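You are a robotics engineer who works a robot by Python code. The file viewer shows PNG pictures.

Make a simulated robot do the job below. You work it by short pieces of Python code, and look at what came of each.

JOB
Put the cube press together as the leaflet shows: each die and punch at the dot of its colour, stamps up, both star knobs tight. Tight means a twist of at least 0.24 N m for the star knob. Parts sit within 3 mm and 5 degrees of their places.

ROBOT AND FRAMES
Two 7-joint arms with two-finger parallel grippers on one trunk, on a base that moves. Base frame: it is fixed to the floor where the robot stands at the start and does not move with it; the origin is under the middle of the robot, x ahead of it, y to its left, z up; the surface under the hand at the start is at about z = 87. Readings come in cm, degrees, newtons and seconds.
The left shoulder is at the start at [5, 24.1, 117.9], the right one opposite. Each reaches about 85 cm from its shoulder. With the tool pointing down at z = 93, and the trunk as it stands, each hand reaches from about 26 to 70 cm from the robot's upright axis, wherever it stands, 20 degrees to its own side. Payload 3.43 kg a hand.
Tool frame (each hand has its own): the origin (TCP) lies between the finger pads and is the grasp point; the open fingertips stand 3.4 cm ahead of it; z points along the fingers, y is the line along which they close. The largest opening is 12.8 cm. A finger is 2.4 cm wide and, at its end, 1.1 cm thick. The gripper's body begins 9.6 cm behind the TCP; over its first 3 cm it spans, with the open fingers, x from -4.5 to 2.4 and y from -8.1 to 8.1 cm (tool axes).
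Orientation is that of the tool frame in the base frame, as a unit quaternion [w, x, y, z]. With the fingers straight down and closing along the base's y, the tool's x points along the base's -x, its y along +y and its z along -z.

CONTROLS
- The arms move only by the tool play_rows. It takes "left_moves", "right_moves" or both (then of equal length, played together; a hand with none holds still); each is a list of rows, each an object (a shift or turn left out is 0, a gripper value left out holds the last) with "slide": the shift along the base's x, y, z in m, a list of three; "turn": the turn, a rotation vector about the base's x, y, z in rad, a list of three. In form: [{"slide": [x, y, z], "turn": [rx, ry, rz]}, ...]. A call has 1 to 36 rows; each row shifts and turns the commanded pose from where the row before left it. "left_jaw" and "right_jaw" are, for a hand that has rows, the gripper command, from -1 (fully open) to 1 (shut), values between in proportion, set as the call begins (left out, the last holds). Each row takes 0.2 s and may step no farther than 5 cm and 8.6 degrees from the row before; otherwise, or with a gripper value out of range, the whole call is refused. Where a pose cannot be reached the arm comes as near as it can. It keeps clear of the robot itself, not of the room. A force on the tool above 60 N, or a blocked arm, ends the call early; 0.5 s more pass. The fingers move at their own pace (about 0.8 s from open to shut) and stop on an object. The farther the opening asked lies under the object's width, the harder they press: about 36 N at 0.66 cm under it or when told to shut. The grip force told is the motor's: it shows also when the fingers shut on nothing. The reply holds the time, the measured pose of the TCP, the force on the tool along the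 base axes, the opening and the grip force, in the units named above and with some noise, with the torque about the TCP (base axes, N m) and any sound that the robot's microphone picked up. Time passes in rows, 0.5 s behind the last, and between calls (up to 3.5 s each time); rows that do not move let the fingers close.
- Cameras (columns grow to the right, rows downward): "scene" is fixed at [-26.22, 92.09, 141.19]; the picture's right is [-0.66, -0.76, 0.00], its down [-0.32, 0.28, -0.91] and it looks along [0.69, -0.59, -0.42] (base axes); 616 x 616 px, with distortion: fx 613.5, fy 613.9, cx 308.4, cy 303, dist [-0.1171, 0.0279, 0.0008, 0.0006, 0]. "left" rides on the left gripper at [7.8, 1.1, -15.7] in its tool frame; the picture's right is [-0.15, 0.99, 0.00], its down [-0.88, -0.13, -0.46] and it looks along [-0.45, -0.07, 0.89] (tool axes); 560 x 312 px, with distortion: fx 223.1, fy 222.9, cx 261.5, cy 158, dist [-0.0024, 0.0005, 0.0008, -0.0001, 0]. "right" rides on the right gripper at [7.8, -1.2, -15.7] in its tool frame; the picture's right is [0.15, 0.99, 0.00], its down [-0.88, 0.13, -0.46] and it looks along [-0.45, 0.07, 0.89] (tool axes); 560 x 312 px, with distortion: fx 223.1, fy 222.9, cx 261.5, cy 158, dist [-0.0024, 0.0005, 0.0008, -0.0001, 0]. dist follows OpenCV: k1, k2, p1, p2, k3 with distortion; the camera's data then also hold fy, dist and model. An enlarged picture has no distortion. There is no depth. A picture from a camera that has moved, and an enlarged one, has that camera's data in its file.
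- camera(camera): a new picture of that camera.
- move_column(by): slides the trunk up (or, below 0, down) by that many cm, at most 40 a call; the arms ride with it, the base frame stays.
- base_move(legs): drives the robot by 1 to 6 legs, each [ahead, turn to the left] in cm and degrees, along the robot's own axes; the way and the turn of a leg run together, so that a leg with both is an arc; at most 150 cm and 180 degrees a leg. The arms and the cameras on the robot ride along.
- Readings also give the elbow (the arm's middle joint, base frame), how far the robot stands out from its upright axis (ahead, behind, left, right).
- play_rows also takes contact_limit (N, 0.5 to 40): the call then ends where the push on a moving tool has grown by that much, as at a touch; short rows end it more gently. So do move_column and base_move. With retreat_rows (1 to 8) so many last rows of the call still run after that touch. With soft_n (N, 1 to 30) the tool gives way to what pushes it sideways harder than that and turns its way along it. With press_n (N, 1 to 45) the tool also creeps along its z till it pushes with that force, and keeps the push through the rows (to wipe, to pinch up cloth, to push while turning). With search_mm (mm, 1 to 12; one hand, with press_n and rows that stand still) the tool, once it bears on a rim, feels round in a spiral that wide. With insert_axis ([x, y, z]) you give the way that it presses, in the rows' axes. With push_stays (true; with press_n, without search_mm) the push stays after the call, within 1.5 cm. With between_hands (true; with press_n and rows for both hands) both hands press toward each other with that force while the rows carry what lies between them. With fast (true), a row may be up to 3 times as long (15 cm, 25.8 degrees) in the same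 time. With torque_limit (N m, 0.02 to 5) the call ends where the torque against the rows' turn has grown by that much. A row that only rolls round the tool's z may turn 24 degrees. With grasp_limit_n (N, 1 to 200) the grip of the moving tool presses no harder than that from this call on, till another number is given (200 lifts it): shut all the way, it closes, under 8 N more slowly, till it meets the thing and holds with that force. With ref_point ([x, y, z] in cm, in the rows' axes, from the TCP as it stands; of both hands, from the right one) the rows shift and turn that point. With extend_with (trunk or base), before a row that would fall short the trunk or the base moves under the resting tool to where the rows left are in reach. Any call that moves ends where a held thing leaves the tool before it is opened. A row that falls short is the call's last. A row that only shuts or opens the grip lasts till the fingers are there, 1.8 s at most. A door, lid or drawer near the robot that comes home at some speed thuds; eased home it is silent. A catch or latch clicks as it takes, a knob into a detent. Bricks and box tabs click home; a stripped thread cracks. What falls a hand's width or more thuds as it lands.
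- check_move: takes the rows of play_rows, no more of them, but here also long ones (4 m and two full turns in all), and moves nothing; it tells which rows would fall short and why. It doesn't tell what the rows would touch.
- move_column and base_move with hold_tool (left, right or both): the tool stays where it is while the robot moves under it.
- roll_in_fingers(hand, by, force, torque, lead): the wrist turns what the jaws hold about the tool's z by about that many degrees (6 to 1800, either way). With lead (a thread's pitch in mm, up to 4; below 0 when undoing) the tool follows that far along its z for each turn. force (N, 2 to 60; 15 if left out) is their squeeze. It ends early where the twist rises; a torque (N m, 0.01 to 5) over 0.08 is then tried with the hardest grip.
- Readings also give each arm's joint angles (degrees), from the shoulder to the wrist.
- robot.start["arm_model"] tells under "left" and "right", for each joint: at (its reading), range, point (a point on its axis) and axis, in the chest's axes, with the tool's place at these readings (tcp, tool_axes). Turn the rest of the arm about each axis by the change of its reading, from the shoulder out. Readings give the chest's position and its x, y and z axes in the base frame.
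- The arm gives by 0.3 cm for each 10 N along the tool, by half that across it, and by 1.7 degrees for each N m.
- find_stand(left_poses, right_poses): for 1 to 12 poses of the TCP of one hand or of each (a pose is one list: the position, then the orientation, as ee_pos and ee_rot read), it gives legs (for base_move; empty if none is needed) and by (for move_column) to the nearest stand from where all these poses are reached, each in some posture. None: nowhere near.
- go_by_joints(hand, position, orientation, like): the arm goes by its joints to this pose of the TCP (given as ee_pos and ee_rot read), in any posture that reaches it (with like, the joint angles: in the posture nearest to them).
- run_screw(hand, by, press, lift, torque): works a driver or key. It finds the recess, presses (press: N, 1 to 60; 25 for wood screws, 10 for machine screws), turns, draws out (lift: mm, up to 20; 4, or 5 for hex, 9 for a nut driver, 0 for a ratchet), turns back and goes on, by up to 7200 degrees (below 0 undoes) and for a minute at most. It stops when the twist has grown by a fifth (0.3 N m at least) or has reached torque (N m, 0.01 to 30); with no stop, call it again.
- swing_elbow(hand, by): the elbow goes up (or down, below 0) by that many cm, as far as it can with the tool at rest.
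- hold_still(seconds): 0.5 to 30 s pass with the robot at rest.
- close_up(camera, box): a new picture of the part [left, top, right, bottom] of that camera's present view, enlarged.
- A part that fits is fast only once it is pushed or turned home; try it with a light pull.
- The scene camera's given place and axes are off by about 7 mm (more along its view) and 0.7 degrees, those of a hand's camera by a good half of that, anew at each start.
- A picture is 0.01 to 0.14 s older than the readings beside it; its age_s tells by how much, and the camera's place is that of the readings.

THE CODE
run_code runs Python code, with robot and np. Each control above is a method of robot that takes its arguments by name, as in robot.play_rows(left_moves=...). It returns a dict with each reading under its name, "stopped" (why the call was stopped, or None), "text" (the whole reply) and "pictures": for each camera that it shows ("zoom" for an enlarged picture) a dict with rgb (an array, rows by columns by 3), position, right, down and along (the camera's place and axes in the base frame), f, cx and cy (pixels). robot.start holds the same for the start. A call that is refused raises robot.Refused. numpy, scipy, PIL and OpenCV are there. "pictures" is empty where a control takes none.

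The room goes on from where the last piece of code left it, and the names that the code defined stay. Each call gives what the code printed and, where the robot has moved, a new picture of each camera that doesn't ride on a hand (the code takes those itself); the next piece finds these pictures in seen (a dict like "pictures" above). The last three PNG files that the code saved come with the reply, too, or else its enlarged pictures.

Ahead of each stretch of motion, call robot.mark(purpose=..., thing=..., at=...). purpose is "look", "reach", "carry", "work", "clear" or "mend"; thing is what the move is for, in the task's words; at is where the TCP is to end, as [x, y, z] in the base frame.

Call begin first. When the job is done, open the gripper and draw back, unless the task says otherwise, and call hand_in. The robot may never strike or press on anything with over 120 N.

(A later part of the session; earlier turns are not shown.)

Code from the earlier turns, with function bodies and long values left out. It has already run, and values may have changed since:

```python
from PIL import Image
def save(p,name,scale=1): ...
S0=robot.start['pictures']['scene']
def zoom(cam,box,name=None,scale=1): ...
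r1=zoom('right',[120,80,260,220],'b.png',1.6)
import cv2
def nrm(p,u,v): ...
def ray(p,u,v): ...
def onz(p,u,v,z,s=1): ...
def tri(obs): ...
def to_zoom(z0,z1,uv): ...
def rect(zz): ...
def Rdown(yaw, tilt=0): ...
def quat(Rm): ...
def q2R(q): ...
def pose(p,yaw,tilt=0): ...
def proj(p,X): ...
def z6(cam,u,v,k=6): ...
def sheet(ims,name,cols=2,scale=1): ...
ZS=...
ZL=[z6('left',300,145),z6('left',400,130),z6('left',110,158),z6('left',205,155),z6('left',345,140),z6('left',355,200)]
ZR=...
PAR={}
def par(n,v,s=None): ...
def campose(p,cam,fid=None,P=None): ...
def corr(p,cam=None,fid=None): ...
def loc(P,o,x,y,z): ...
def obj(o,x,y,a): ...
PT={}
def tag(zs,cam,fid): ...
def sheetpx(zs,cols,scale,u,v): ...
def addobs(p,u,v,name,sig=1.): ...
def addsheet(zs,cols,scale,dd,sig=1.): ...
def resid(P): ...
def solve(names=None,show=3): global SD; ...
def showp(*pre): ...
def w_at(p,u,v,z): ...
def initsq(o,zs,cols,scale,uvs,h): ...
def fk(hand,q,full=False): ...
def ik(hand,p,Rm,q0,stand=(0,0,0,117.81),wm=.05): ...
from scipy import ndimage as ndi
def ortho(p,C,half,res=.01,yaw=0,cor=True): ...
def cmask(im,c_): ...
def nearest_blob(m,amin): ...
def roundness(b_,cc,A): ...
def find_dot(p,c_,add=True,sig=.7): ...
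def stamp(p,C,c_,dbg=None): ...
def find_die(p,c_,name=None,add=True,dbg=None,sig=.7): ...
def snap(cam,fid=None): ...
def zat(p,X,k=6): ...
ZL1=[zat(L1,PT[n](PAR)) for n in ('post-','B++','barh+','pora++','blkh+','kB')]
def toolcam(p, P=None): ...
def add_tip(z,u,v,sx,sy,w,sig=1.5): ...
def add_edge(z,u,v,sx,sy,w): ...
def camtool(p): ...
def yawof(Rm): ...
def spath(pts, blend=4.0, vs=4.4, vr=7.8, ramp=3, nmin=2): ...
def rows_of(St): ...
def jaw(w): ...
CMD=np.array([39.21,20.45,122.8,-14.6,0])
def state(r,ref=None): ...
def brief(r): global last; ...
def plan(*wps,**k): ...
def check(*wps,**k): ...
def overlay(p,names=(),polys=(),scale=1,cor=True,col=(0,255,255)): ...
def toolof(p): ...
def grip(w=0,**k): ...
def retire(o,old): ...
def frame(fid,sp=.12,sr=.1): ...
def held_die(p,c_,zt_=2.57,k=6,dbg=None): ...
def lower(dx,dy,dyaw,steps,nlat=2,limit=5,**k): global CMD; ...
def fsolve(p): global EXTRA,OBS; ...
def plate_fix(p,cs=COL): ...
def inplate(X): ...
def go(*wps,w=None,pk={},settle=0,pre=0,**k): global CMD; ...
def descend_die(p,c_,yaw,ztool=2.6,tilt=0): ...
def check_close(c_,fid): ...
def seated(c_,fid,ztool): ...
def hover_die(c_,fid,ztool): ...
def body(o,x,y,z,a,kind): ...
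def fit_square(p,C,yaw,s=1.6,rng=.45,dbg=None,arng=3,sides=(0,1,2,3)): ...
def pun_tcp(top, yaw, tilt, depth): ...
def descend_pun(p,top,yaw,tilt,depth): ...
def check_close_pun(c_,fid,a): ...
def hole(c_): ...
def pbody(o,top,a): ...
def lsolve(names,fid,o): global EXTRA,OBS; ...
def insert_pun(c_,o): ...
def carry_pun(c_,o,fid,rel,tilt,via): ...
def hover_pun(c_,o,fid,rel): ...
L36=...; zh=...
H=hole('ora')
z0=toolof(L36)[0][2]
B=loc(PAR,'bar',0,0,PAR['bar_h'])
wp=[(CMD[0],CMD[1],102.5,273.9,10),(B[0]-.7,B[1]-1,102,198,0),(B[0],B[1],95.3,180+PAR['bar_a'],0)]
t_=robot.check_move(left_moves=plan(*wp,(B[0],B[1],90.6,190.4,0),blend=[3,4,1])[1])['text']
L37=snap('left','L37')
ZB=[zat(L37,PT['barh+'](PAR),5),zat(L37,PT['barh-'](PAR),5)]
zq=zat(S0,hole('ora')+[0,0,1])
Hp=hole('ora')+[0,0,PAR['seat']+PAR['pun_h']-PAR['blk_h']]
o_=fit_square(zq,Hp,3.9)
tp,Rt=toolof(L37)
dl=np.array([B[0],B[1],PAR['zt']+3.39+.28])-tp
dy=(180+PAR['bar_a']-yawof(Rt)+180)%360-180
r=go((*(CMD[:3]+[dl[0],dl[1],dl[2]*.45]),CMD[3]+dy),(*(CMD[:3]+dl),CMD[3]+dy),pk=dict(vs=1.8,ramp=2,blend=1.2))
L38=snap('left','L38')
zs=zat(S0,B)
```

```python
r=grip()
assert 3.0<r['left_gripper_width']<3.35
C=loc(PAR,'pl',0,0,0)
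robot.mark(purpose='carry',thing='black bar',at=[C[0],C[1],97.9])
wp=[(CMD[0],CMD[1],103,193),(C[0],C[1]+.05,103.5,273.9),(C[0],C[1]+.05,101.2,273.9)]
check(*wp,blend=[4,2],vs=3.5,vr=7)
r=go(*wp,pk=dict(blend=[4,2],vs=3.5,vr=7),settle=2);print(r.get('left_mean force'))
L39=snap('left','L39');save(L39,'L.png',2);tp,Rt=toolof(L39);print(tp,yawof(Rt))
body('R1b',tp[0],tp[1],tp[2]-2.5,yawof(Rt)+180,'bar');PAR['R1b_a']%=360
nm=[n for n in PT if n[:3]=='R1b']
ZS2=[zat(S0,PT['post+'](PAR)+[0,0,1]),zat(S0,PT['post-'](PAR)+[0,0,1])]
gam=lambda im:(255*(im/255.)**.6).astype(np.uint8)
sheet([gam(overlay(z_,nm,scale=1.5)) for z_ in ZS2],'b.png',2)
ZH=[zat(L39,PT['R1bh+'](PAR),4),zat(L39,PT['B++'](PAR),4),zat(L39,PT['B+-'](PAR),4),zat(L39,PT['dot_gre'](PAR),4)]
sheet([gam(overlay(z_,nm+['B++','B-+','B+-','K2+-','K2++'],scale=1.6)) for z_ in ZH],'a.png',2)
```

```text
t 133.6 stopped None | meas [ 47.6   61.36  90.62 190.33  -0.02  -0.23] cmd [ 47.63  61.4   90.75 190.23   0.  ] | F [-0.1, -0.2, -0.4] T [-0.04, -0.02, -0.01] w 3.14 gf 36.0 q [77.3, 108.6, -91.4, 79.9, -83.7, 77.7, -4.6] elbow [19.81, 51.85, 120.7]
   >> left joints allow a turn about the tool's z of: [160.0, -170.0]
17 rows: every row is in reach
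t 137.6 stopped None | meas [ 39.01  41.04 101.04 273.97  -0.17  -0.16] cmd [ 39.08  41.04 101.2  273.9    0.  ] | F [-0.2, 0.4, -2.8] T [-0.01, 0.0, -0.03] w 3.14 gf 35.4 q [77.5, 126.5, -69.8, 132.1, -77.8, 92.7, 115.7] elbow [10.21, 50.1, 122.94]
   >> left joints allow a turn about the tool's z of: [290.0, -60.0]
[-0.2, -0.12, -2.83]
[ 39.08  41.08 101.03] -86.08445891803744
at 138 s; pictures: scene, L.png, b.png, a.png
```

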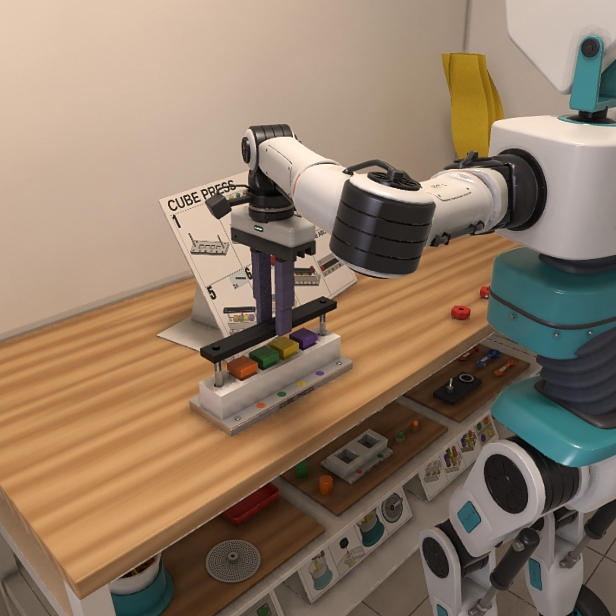

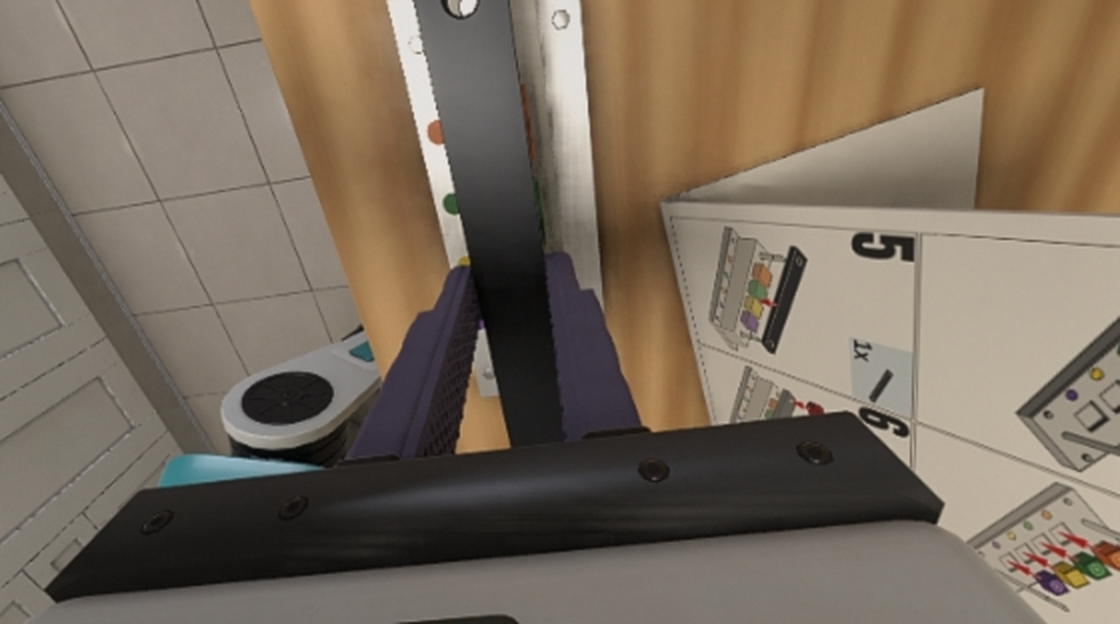

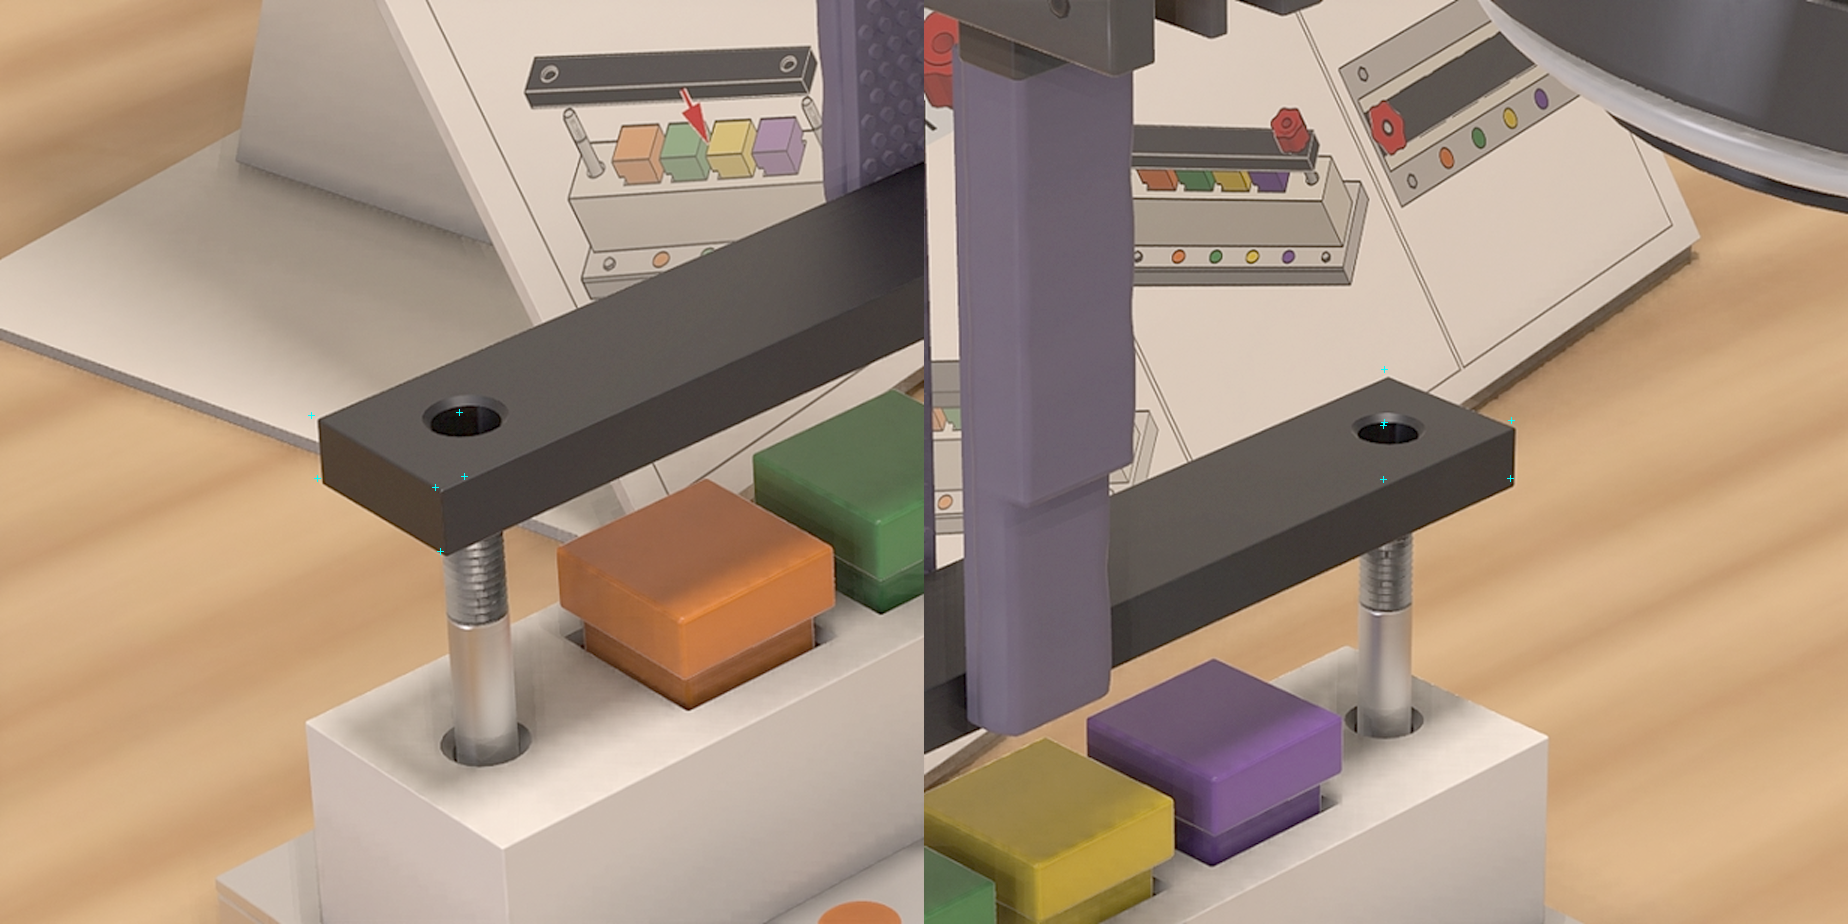

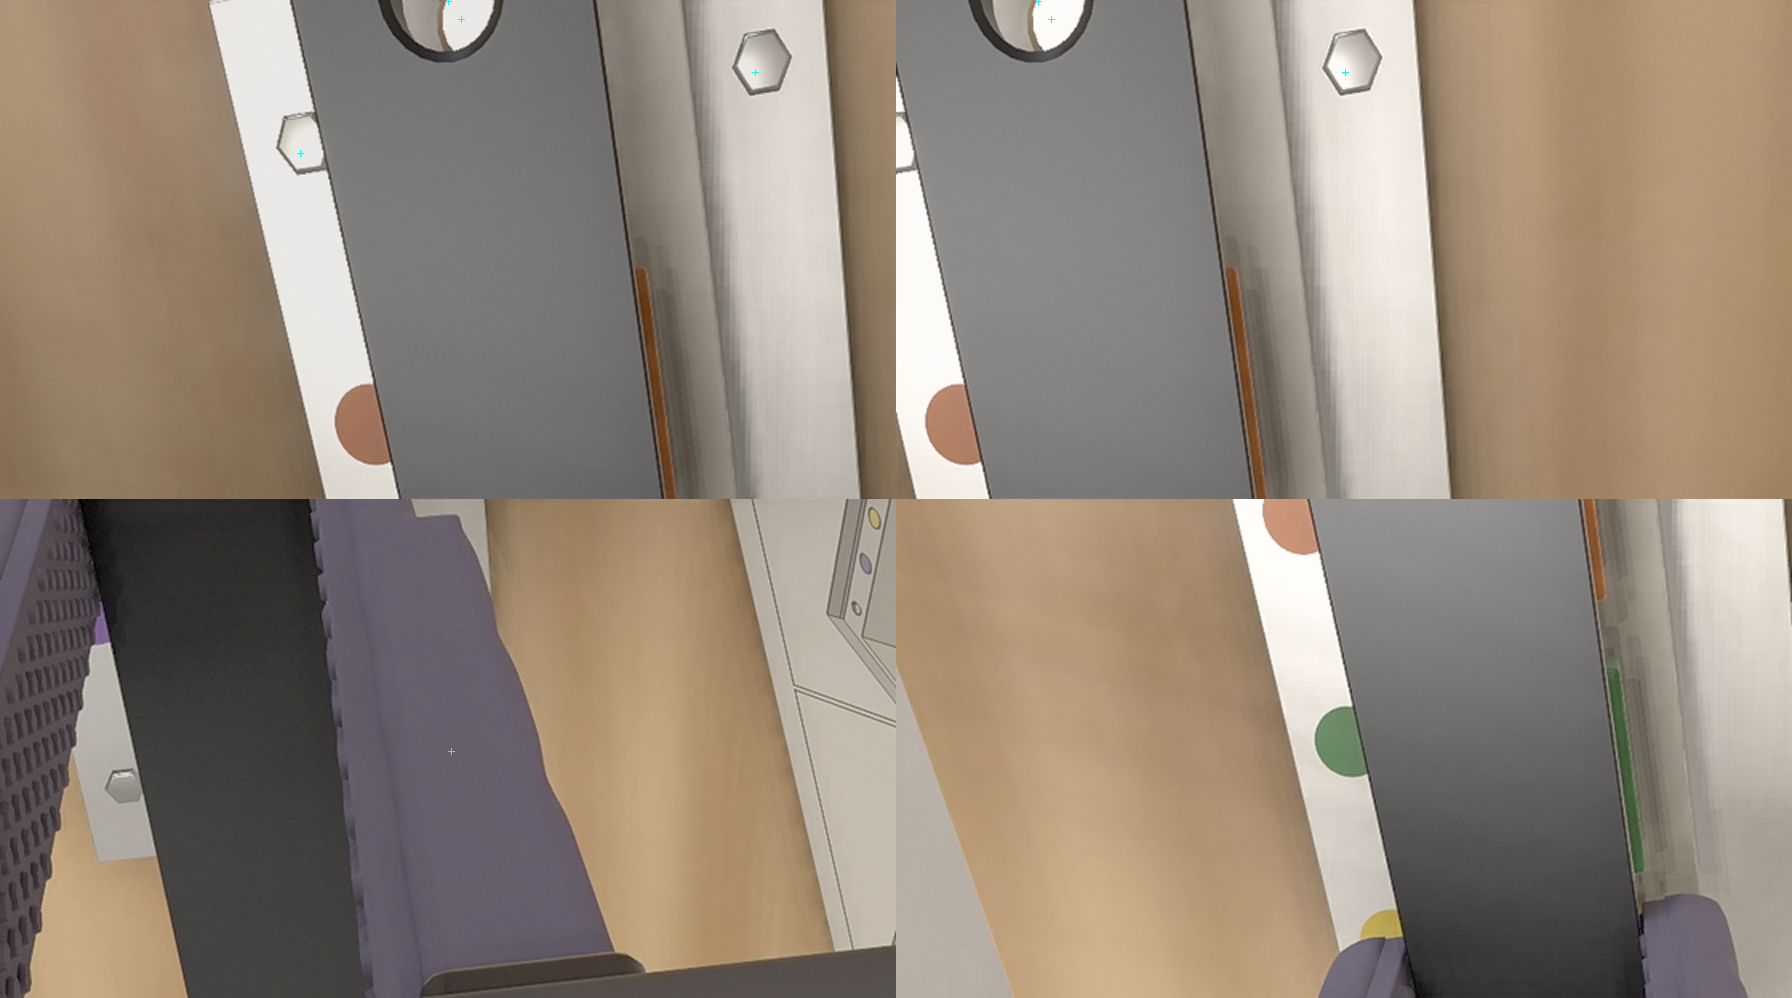

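```python
addsheet(ZS2,2,1.5,[('R1b+-',(319,421)),('R1b++',(442,492)),('R1bb+-',(323,483)),('R1bb++',(446,556)),('R1bh+',(465,417)),('R1b--',(1388,377)),('R1b-+',(1516,428)),('R1bb-+',(1515,486)),('R1bh-',(1388,429))])
addsheet(ZH,2,1.6,[('B++',(762,62)),('B-+',(305,143)),('B--',(124,786)),('pl--',(98,862)),('dot_ora',(373,424)),('dot_gre',(1349,742))],1.2)
for i,(uv,sy) in enumerate((((291,3),'+'),((399,495),'+'),((597,3),'-'),((661,495),'-'),((110,645),'+'),((188,993),'+'))):
    par(f'R1b_e{i}',.5);PT[f'R1be{i}']=lambda P,i=i,sy=sy: PT['R1b+'+sy](P)*P[f'R1b_e{i}']+PT['R1b-'+sy](P)*(1-P[f'R1b_e{i}'])
    PAR[f'R1b_e{i}']=[.93,.7,.93,.7,.4,.2][i];addsheet(ZH,2,1.6,[(f'R1be{i}',uv)],1.2)
addobs(ZH[0],440/1.6,-13/1.6,'R1bh+',3)
lsolve([],'L39','R1b')
for k in '+-': print(k,inplate(PT['R1bu'+k](PAR)-PT['post'+k](PAR)))
Bm=(PT['R1bu+'](PAR)+PT['R1bu-'](PAR))/2;dl=loc(PAR,'pl',0,0,0)-Bm
ptop=PAR['zt']+PAR['pl_h']+PAR['seat']+PAR['pun_h'];tot=Bm[2]-ptop;gap=Bm[2]-PT['post+'](PAR)[2];print(dl,gap,tot)
assert np.linalg.norm(dl[:2])<.45 and gap>.35 and abs(PAR['R1b_p'])<.8
st_=[gap*.2,gap*.25,gap*.3,.15,.15,.2,.25];rest=tot-sum(st_)-.45;n=int(np.ceil(rest/.42));st_+=[rest/n]*n+[.25,.15,.1,.1,.1,.1,.1]
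z0=toolof(L39)[0][2]
r=lower(dl[0],dl[1],PAR['pl_a']+90-PAR['R1b_a'],st_,nlat=3,limit=8);print('dropped',z0-r['left_ee_pos'][2])
ZS3=[zat(S0,PT['post+'](PAR)+[0,0,-2]),zat(S0,PT['post-'](PAR)+[0,0,-2])];sheet([gam(z_['rgb']) for z_ in ZS3],'b.png',2,1.5)
```

```text
rms 0.4488026913090673
L39_tx=-0.09(0.05), L39_rx=-0.01(0.08), L39_ty=-0.13(0.04), L39_ry=0.02(0.09), L39_tz=-0.02(0.05), L39_rz=0.04(0.06)
R1b_x=38.95(0.02), R1b_y=41.06(0.02), R1b_z=98.46(0.02), R1b_a=94.05(0.06), R1b_p=-0.23(0.05), R1b_r=0.08(0.36), R1b_e0=0.94(0.00), R1b_e1=0.74(0.00), R1b_e2=0.92(0.00), R1b_e3=0.72(0.00), R1b_e4=0.43(0.00), R1b_e5=0.16(0.00)
+ [-0.15  0.09  0.68]
- [-0.1   0.09  0.6 ]
[  0.13  -0.08 -10.3 ] 0.6406398670812052 3.107315685702602
t 141.8 stopped stopped in row 18 (left hand): the force on the tool changed by as much as was asked; the commanded pose now lies on the row's line, as far along as the tool got | meas [ 39.14  40.89  97.89 273.97   0.08  -0.08] cmd [ 39.21  40.97  97.64 273.78   0.  ] | F [-0.4, -0.4, -1.6] T [-0.05, -0.03, 0.01] w 3.14 gf 36.0 q [76.0, 126.5, -75.7, 132.8, -81.8, 86.6, 115.6] elbow [10.51, 49.92, 122.79]
   >> left joints allow a turn about the tool's z of: [280.0, -60.0] | stopped in row 18 (left hand): the force on the tool changed by as much as was asked; the commanded pose now lies on the row's line, as far along as the tool got
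dropped 3.122819514740172
at 142 s; pictures: scene, b.png
```

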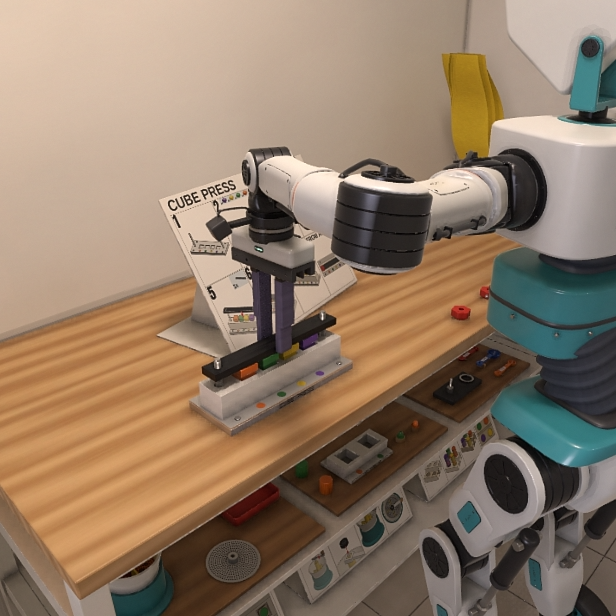

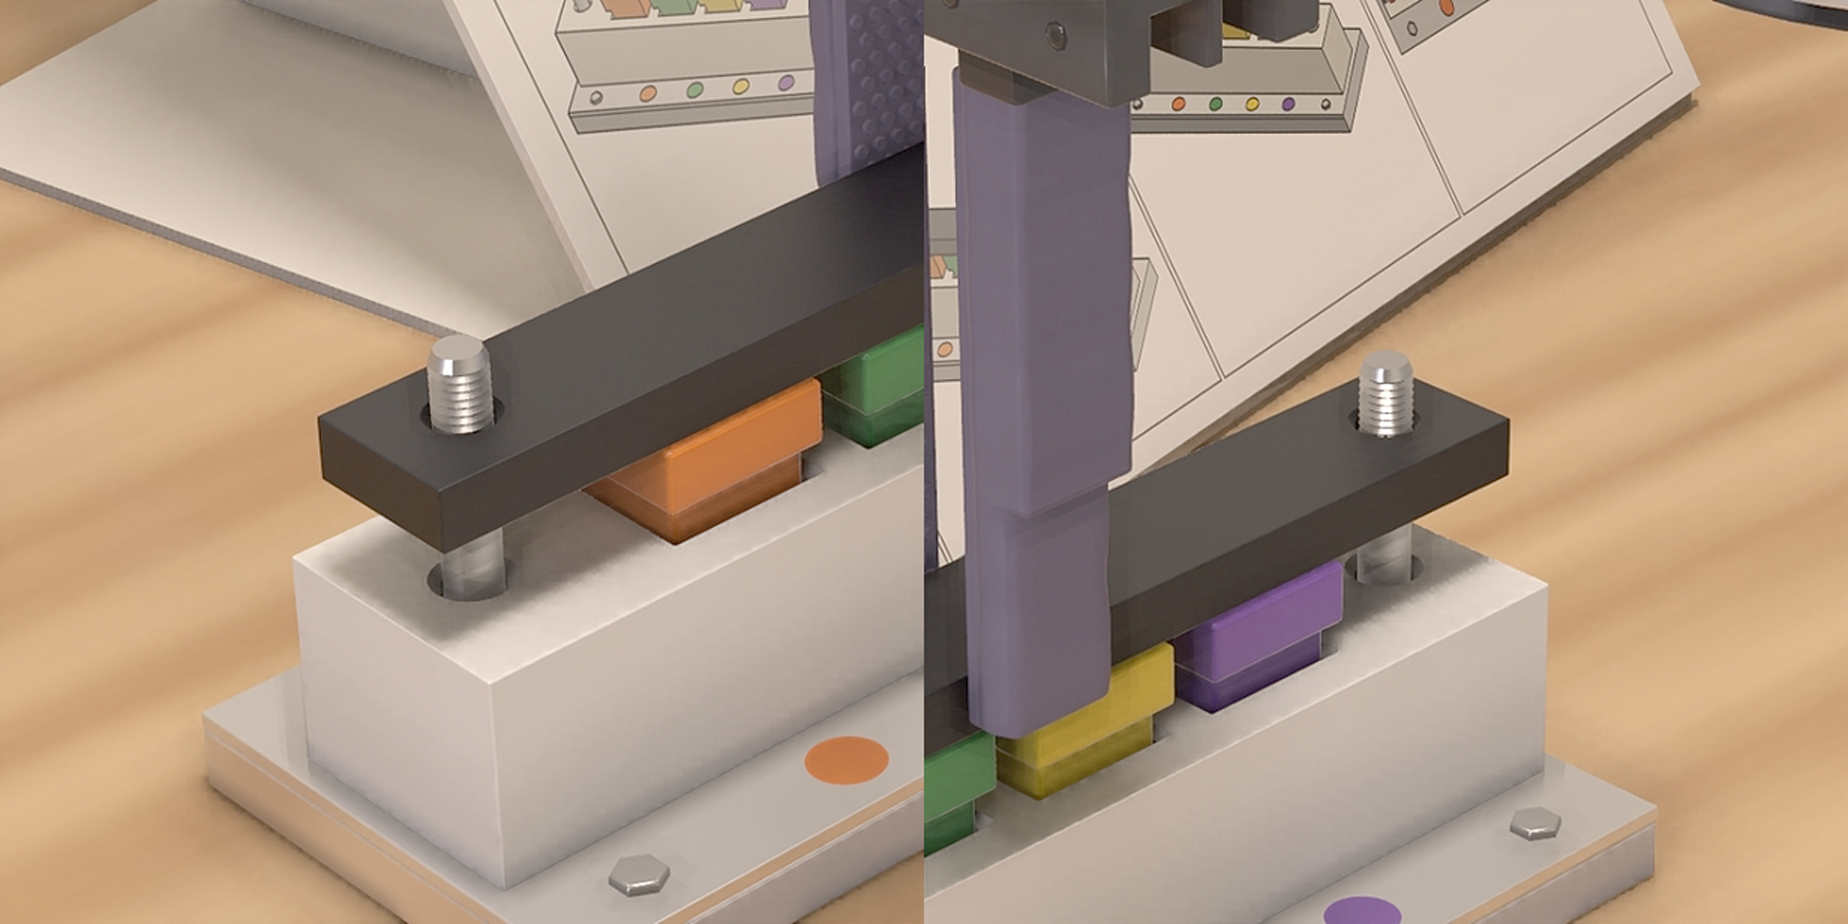

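```python
CMD[:3]=[39.18,40.95,97.89]
ims=[]
for p,o in ((ZL[2],'kA'),(r1,'kA'),(ZS[3],'kA'),(ZL[2],'kB'),(ZR[2],'kB'),(ZL1[5],'kB')):
    im,back=ortho(p,PT[o](PAR),2.4,.01);im=im.copy()
    for rr in (55,185): cv2.circle(im,(240,240),rr,(0,255,255),1)
    ims.append(im)
sheet(ims,'a.png',3)
# pitch: brightness along the post
X0=PT['post-'](PAR);zz=np.arange(.3,1.8,.005)
for z_,k in ((ZS[1],'-'),(ZS[0],'+')):
    X0=PT['post'+k](PAR);pc=corr(z_);v=(pc['position']-X0)[:2];v=np.r_[v/np.linalg.norm(v)*.5,0]
    uv=proj(pc,np.array([X0+v-[0,0,t] for t in zz]));g=np.asarray(z_['rgb']).mean(2);pr=np.mean([ndi.map_coordinates(g,[uv[:,1],uv[:,0]+du],order=1) for du in range(-4,5)],0)
    pr-=ndi.gaussian_filter1d(pr,20);ps=np.arange(.09,.25,.001);print('pitch',ps[np.argmax([abs((pr*np.exp(2j*np.pi*zz/q_)).sum()) for q_ in ps])])
print(PT['kA'](PAR),PT['kB'](PAR),PAR['knob_h'],PT['post+'](PAR),PT['post-'](PAR))
for k in '+-':
    X=PT['post'+k](PAR);check((CMD[0],CMD[1],103,273.8),(X[0],X[1],103,250),(X[0],X[1],98.8,250),blend=2)
zk=zat(S0,PT['kA'](PAR));im=Image.fromarray(np.asarray(zk['rgb'])[208:408,208:408]).resize((1000,1000),Image.LANCZOS);im.save('b.png')
```

```text
pitch 0.15100000000000005
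pitch 0.15000000000000005
[34.47 -1.74 88.76] [ 36.27 -14.15  88.76] 1.758629159754991 [38.34 51.76 96.67] [39.82 30.22 96.67]
7 rows: every row is in reach
7 rows: left hand would fall short: row 7 (row 7: joint 4 at its end (1 is at the shoulder); short by 0.7 cm and 0.0 degrees; the last pose is in reach with the trunk moved by -5.0 cm; with extend_with the robot looks for a place from which the rows are in reach)
at 142 s; pictures: scene, a.png, b.png
```

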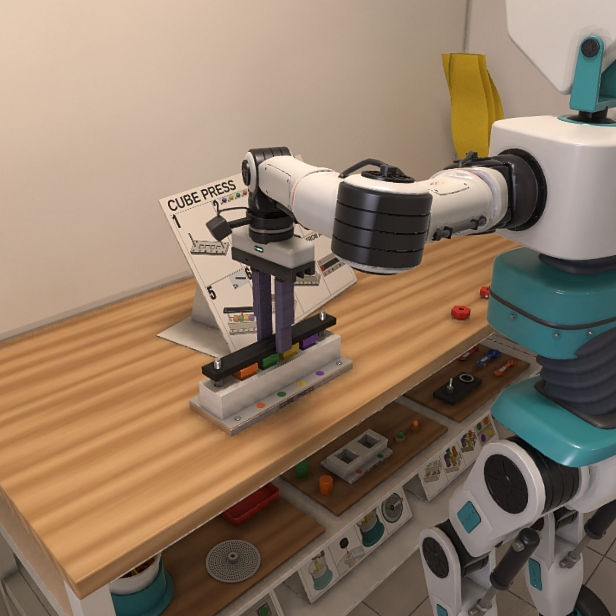

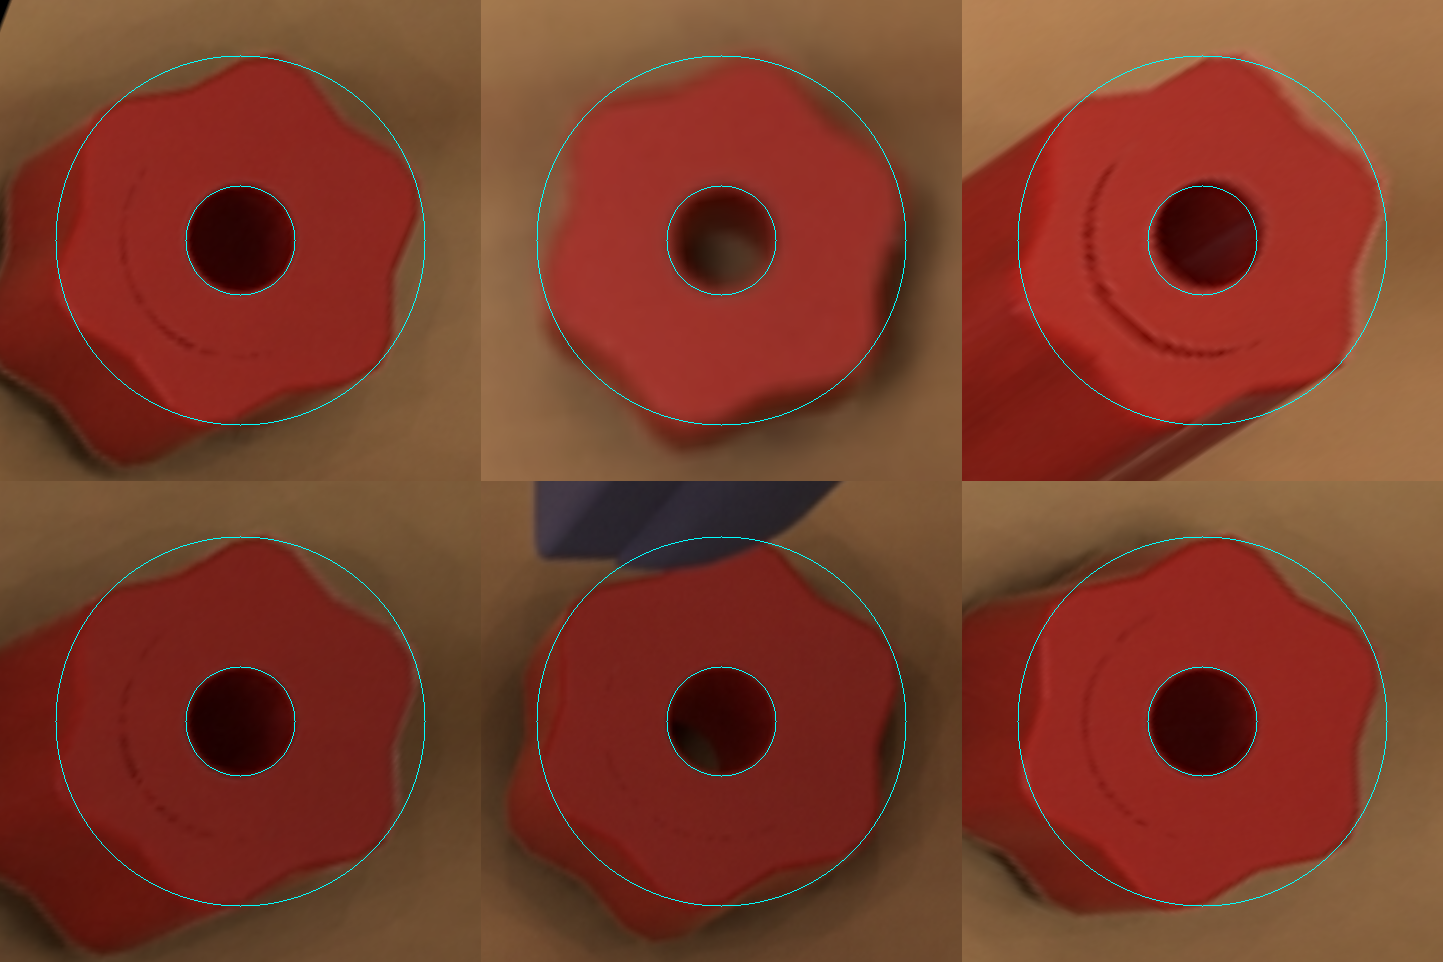

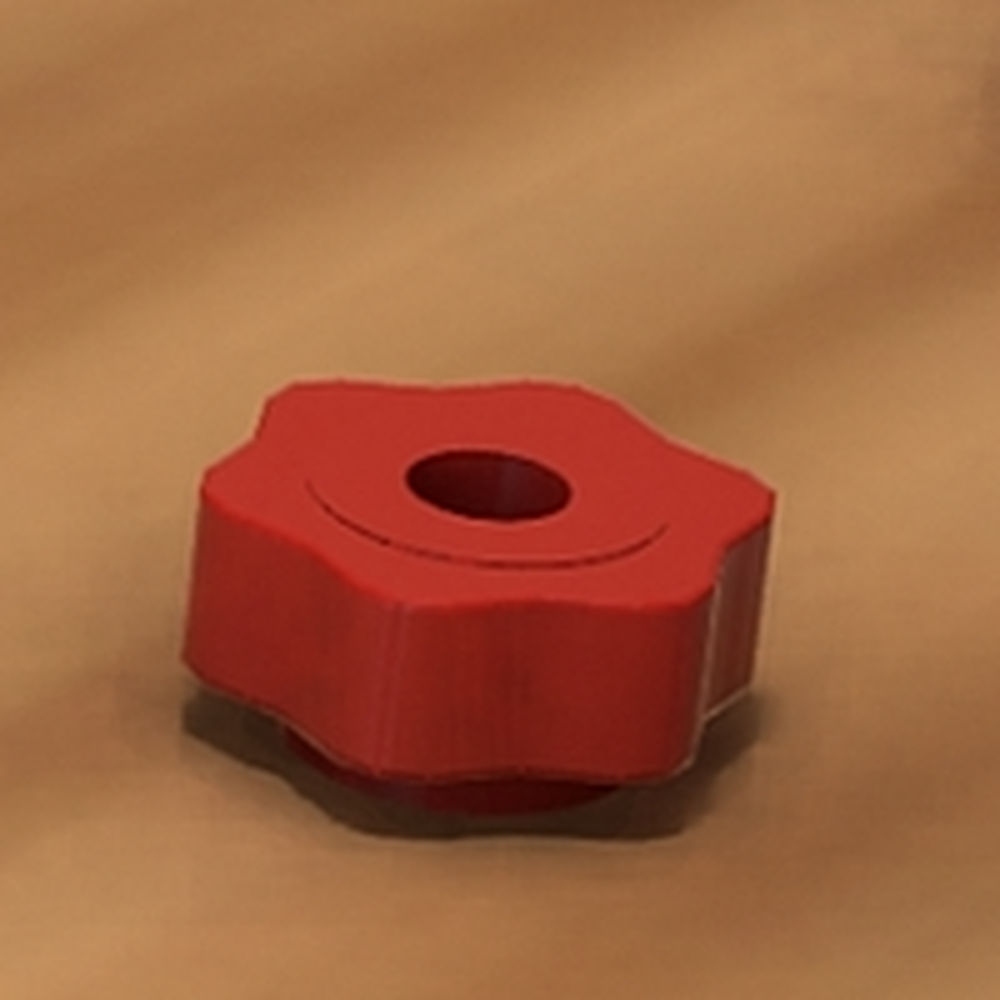

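```python
PAR['kA_a']=-10;PAR['kB_a']=-6
K=PT['kA'](PAR);hd=np.radians(-14.6);sh=-4*np.array([np.cos(hd),np.sin(hd)])
wp=[(CMD[0],CMD[1],103,273.8),(41,14,103,215),(K[0]-sh[0],K[1]-sh[1],100,172),(K[0]-sh[0],K[1]-sh[1],96,170)]
check(*wp,blend=[3,10,3])
robot.mark(purpose='clear',thing='black bar',at=[CMD[0],CMD[1],103])
r=grip(5.8)
robot.mark(purpose='reach',thing='first star knob',at=[K[0],K[1],90.9])
r=go(*wp,pk=dict(blend=[3,10,3]))
r=robot.base_move(legs=[[-4,0]]);CMD[:2]+=sh;brief(r);print(r['robot x, y, heading'],r['chest position'])
L40=snap('left','L40');save(L40,'L.png',2);print(camtool(L40)[0],yawof(camtool(L40)[1]))
def find_knob(p,C,dbg=None):
    im,back=ortho(p,C,2.6,.01);f=im.astype(np.float32);R_=ndi.gaussian_filter(f[...,0],1.5);n=R_.shape[0];c0=n//2
    g=np.arange(-75,76)*.01;rr=np.hypot(*np.meshgrid(g,g));T=np.where((rr>.44)&(rr<.53),-1.,0)/((rr>.44)&(rr<.53)).sum()+np.where((rr>.56)&(rr<.7),1.,0)/((rr>.56)&(rr<.7)).sum()
    red=ndi.gaussian_filter(f[...,0]-f[...,1],1.5)
    M=cv2.matchTemplate(red,T.astype(np.float32),cv2.TM_CCORR)[c0-75-70:c0-75+71,c0-75-70:c0-75+71];i,j=np.unravel_index(M.argmax(),M.shape);i+=c0-70;j+=c0-70
    th=np.radians(np.arange(0,360,2.));m=(red/(f[...,0]+5)>.55).astype(float);pol=np.mean([ndi.map_coordinates(m,[i-q_*100*np.cos(th),j-q_*100*np.sin(th)],order=1) for q_ in np.arange(1.5,1.9,.02)],0)
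    ang=np.degrees(np.angle(((pol-pol.mean())*np.exp(6j*th)).sum())/6)
    if dbg is not None: im=im.copy();cv2.circle(im,(int(j),int(i)),54,(0,255,255),1);cv2.circle(im,(int(j),int(i)),187,(0,255,255),1);dbg.append(im)
    return back(j,i),ang,M.max()
dbg=[];z=zat(L40,K,5);W,ang,sc=find_knob(z,K,dbg);print(W-K,ang,sc)
zB=zat(L40,PT['kB'](PAR),5);WB,angB,sc=find_knob(zB,PT['kB'](PAR),dbg);print(WB-PT['kB'](PAR),angB,sc);sheet(dbg,'c.png',2)
zs=zat(S0,loc(PAR,'pl',0,0,5),3.4);save(zs,'b.png',1.6)
```

```text
17 rows: left hand would fall short: row 7, 9 (row 7: joint 4 at its end (1 is at the shoulder); short by 3.3 cm and 7.0 degrees; another posture of the arm reaches the last pose; with extend_with the robot looks for a place from which the rows are in reach)
t 142.6 stopped None | meas [ 39.14  40.9   97.9  274.13   0.08  -0.08] cmd [ 39.18  40.95  97.89 273.78   0.  ] | F [0.3, 0.1, -0.2] T [-0.03, -0.02, 0.02] w 5.75 gf 0.0 q [75.9, 126.5, -75.7, 132.8, -81.8, 86.5, 115.6] elbow [10.49, 50.23, 123.36]
   >> left joints allow a turn about the tool's z of: [280.0, -60.0]
t 144.4 stopped None | meas [ 40.33  25.5  103.2  240.41   0.14  -0.21] cmd [ 38.34  -2.75  96.   170.     0.  ] | F [0.4, 0.3, 0.5] T [-0.02, -0.04, 0.05] w 5.75 gf 0.1 q [73.7, 96.0, -52.3, 144.0, -71.0, 101.2, 125.5] elbow [26.54, 51.2, 120.56]
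   >> left hand out of reach, approached as far as the arm can: row 7 (row 7: joint 4 at its end (1 is at the shoulder); short by 2.3 cm and 5.0 degrees) | left joints allow a turn about the tool's z of: [290.0, -40.0]
t 145.5 stopped None | meas [ 36.57  26.44 103.08 240.51   0.24  -0.27] cmd [ 34.47  -1.74  96.   170.     0.  ] | F [-0.4, 0.9, -0.1] T [-0.01, -0.01, 0.04] w 5.75 gf 0.1 q [73.8, 96.2, -52.4, 143.9, -71.0, 101.1, 125.3] elbow [22.61, 52.27, 120.37]
[5.29, -0.06, -14.6] [5.09, -0.12, 118.63]
[ 36.57  26.45 102.96] -119.52229927898777
[-0.04  0.08  0.  ] 0.0 0.3961582
[0.54 0.7  0.  ] 0.0 1.0342803
at 146 s; pictures: scene, L.png, c.png, b.png
```

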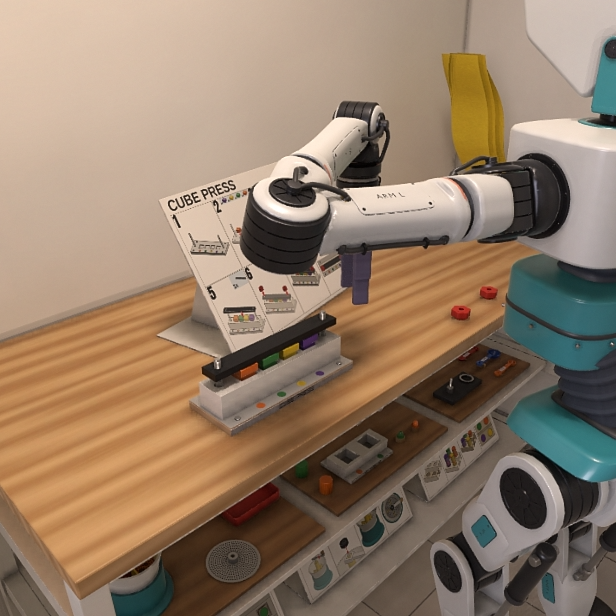

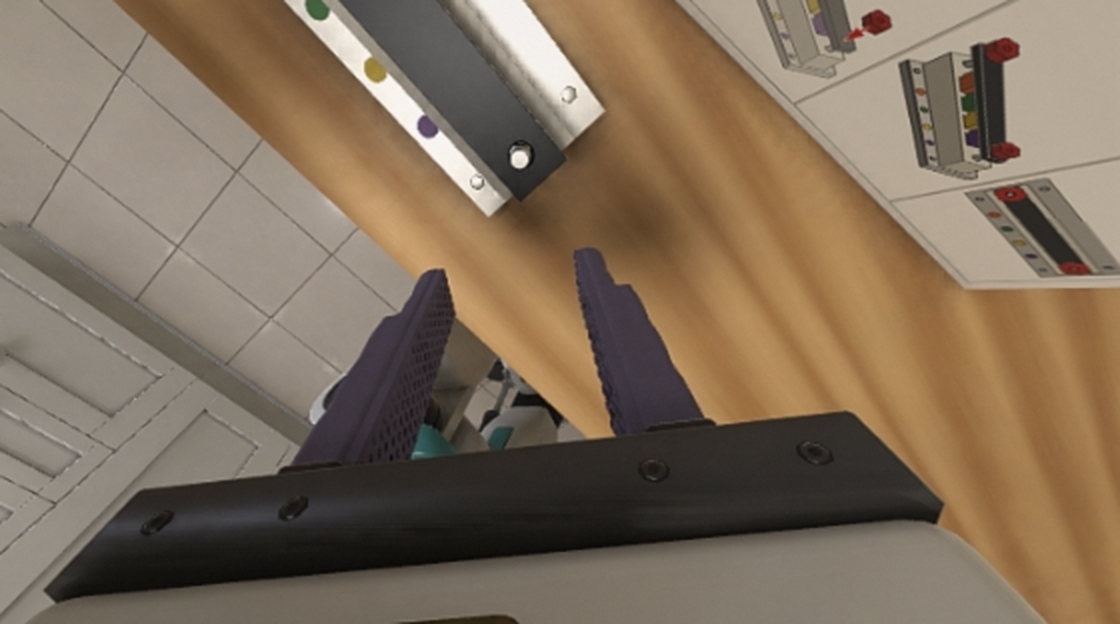

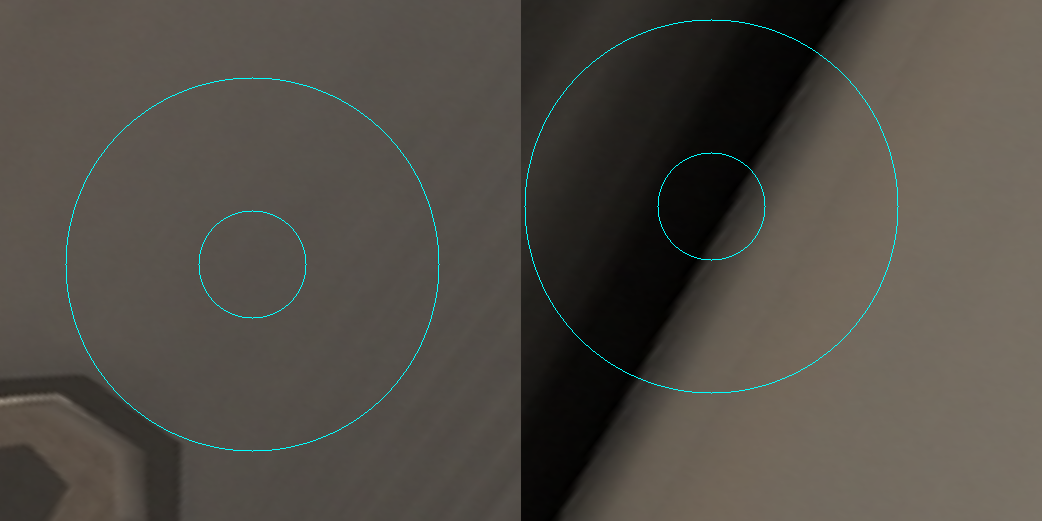

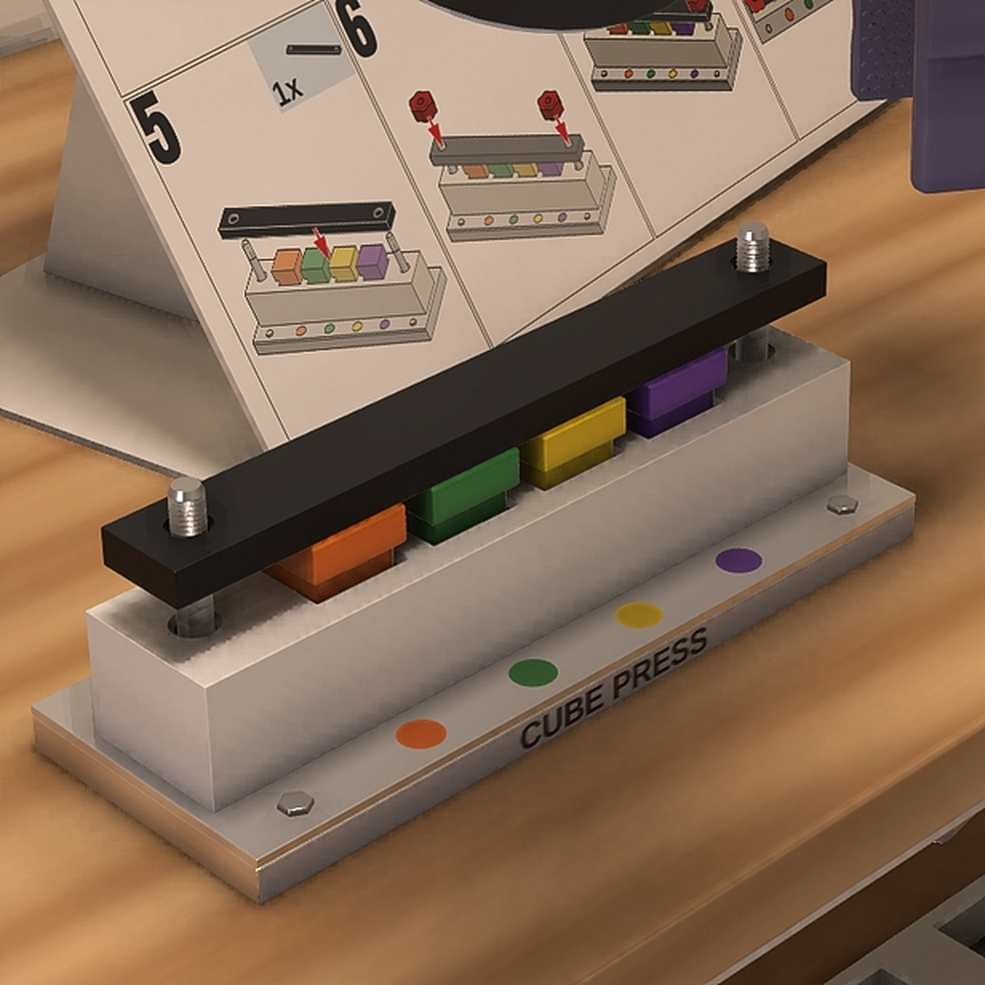

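```python
CMD=np.array([36.57,26.45,103.05,240.5,0.])
def cgo(*wp,pk={},**k):
    t_=robot.check_move(left_moves=plan(*wp,**pk)[1])['text'];assert 'every row' in t_,t_
    return go(*wp,pk=pk,**k)
robot.mark(purpose='reach',thing='first star knob',at=[K[0],K[1],90.9])
r=cgo((39.5,18,103,215),(K[0]+.5,K[1]+2,101,174),(K[0],K[1],95.6,170),pk=dict(blend=[5,4]),settle=1)
L41=snap('left','L41');save(L41,'L.png',2);print(camtool(L41)[0],yawof(camtool(L41)[1]))
dbg=[];z=zat(L41,K,5);W,ang,sc=find_knob(z,K,dbg);print(W-K,ang,sc)
zB=zat(L41,PT['kB'](PAR),5);WB,angB,sc=find_knob(zB,PT['kB'](PAR),dbg);print(WB-PT['kB'](PAR),angB,sc);sheet(dbg,'c.png',2)
```

```text
t 148.6 stopped None | meas [ 34.29  -1.68  95.74 170.13   0.15  -0.45] cmd [ 34.47  -1.74  95.6  170.     0.  ] | F [0.1, 0.6, 0.2] T [-0.01, -0.01, 0.0] w 5.75 gf 0.0 q [83.7, 24.6, -83.4, 128.6, -91.8, 97.0, 108.2] elbow [46.4, 25.61, 115.8]
   >> left joints allow a turn about the tool's z of: [280.0, -60.0]
[34.34 -1.87 95.68] 170.0282886853105
[-0.06 -0.09  0.  ] -13.265085290887084 38.295692
[-0.08 -0.11  0.  ] -8.595158120333403 16.865004
at 149 s; pictures: scene, L.png, c.png
```

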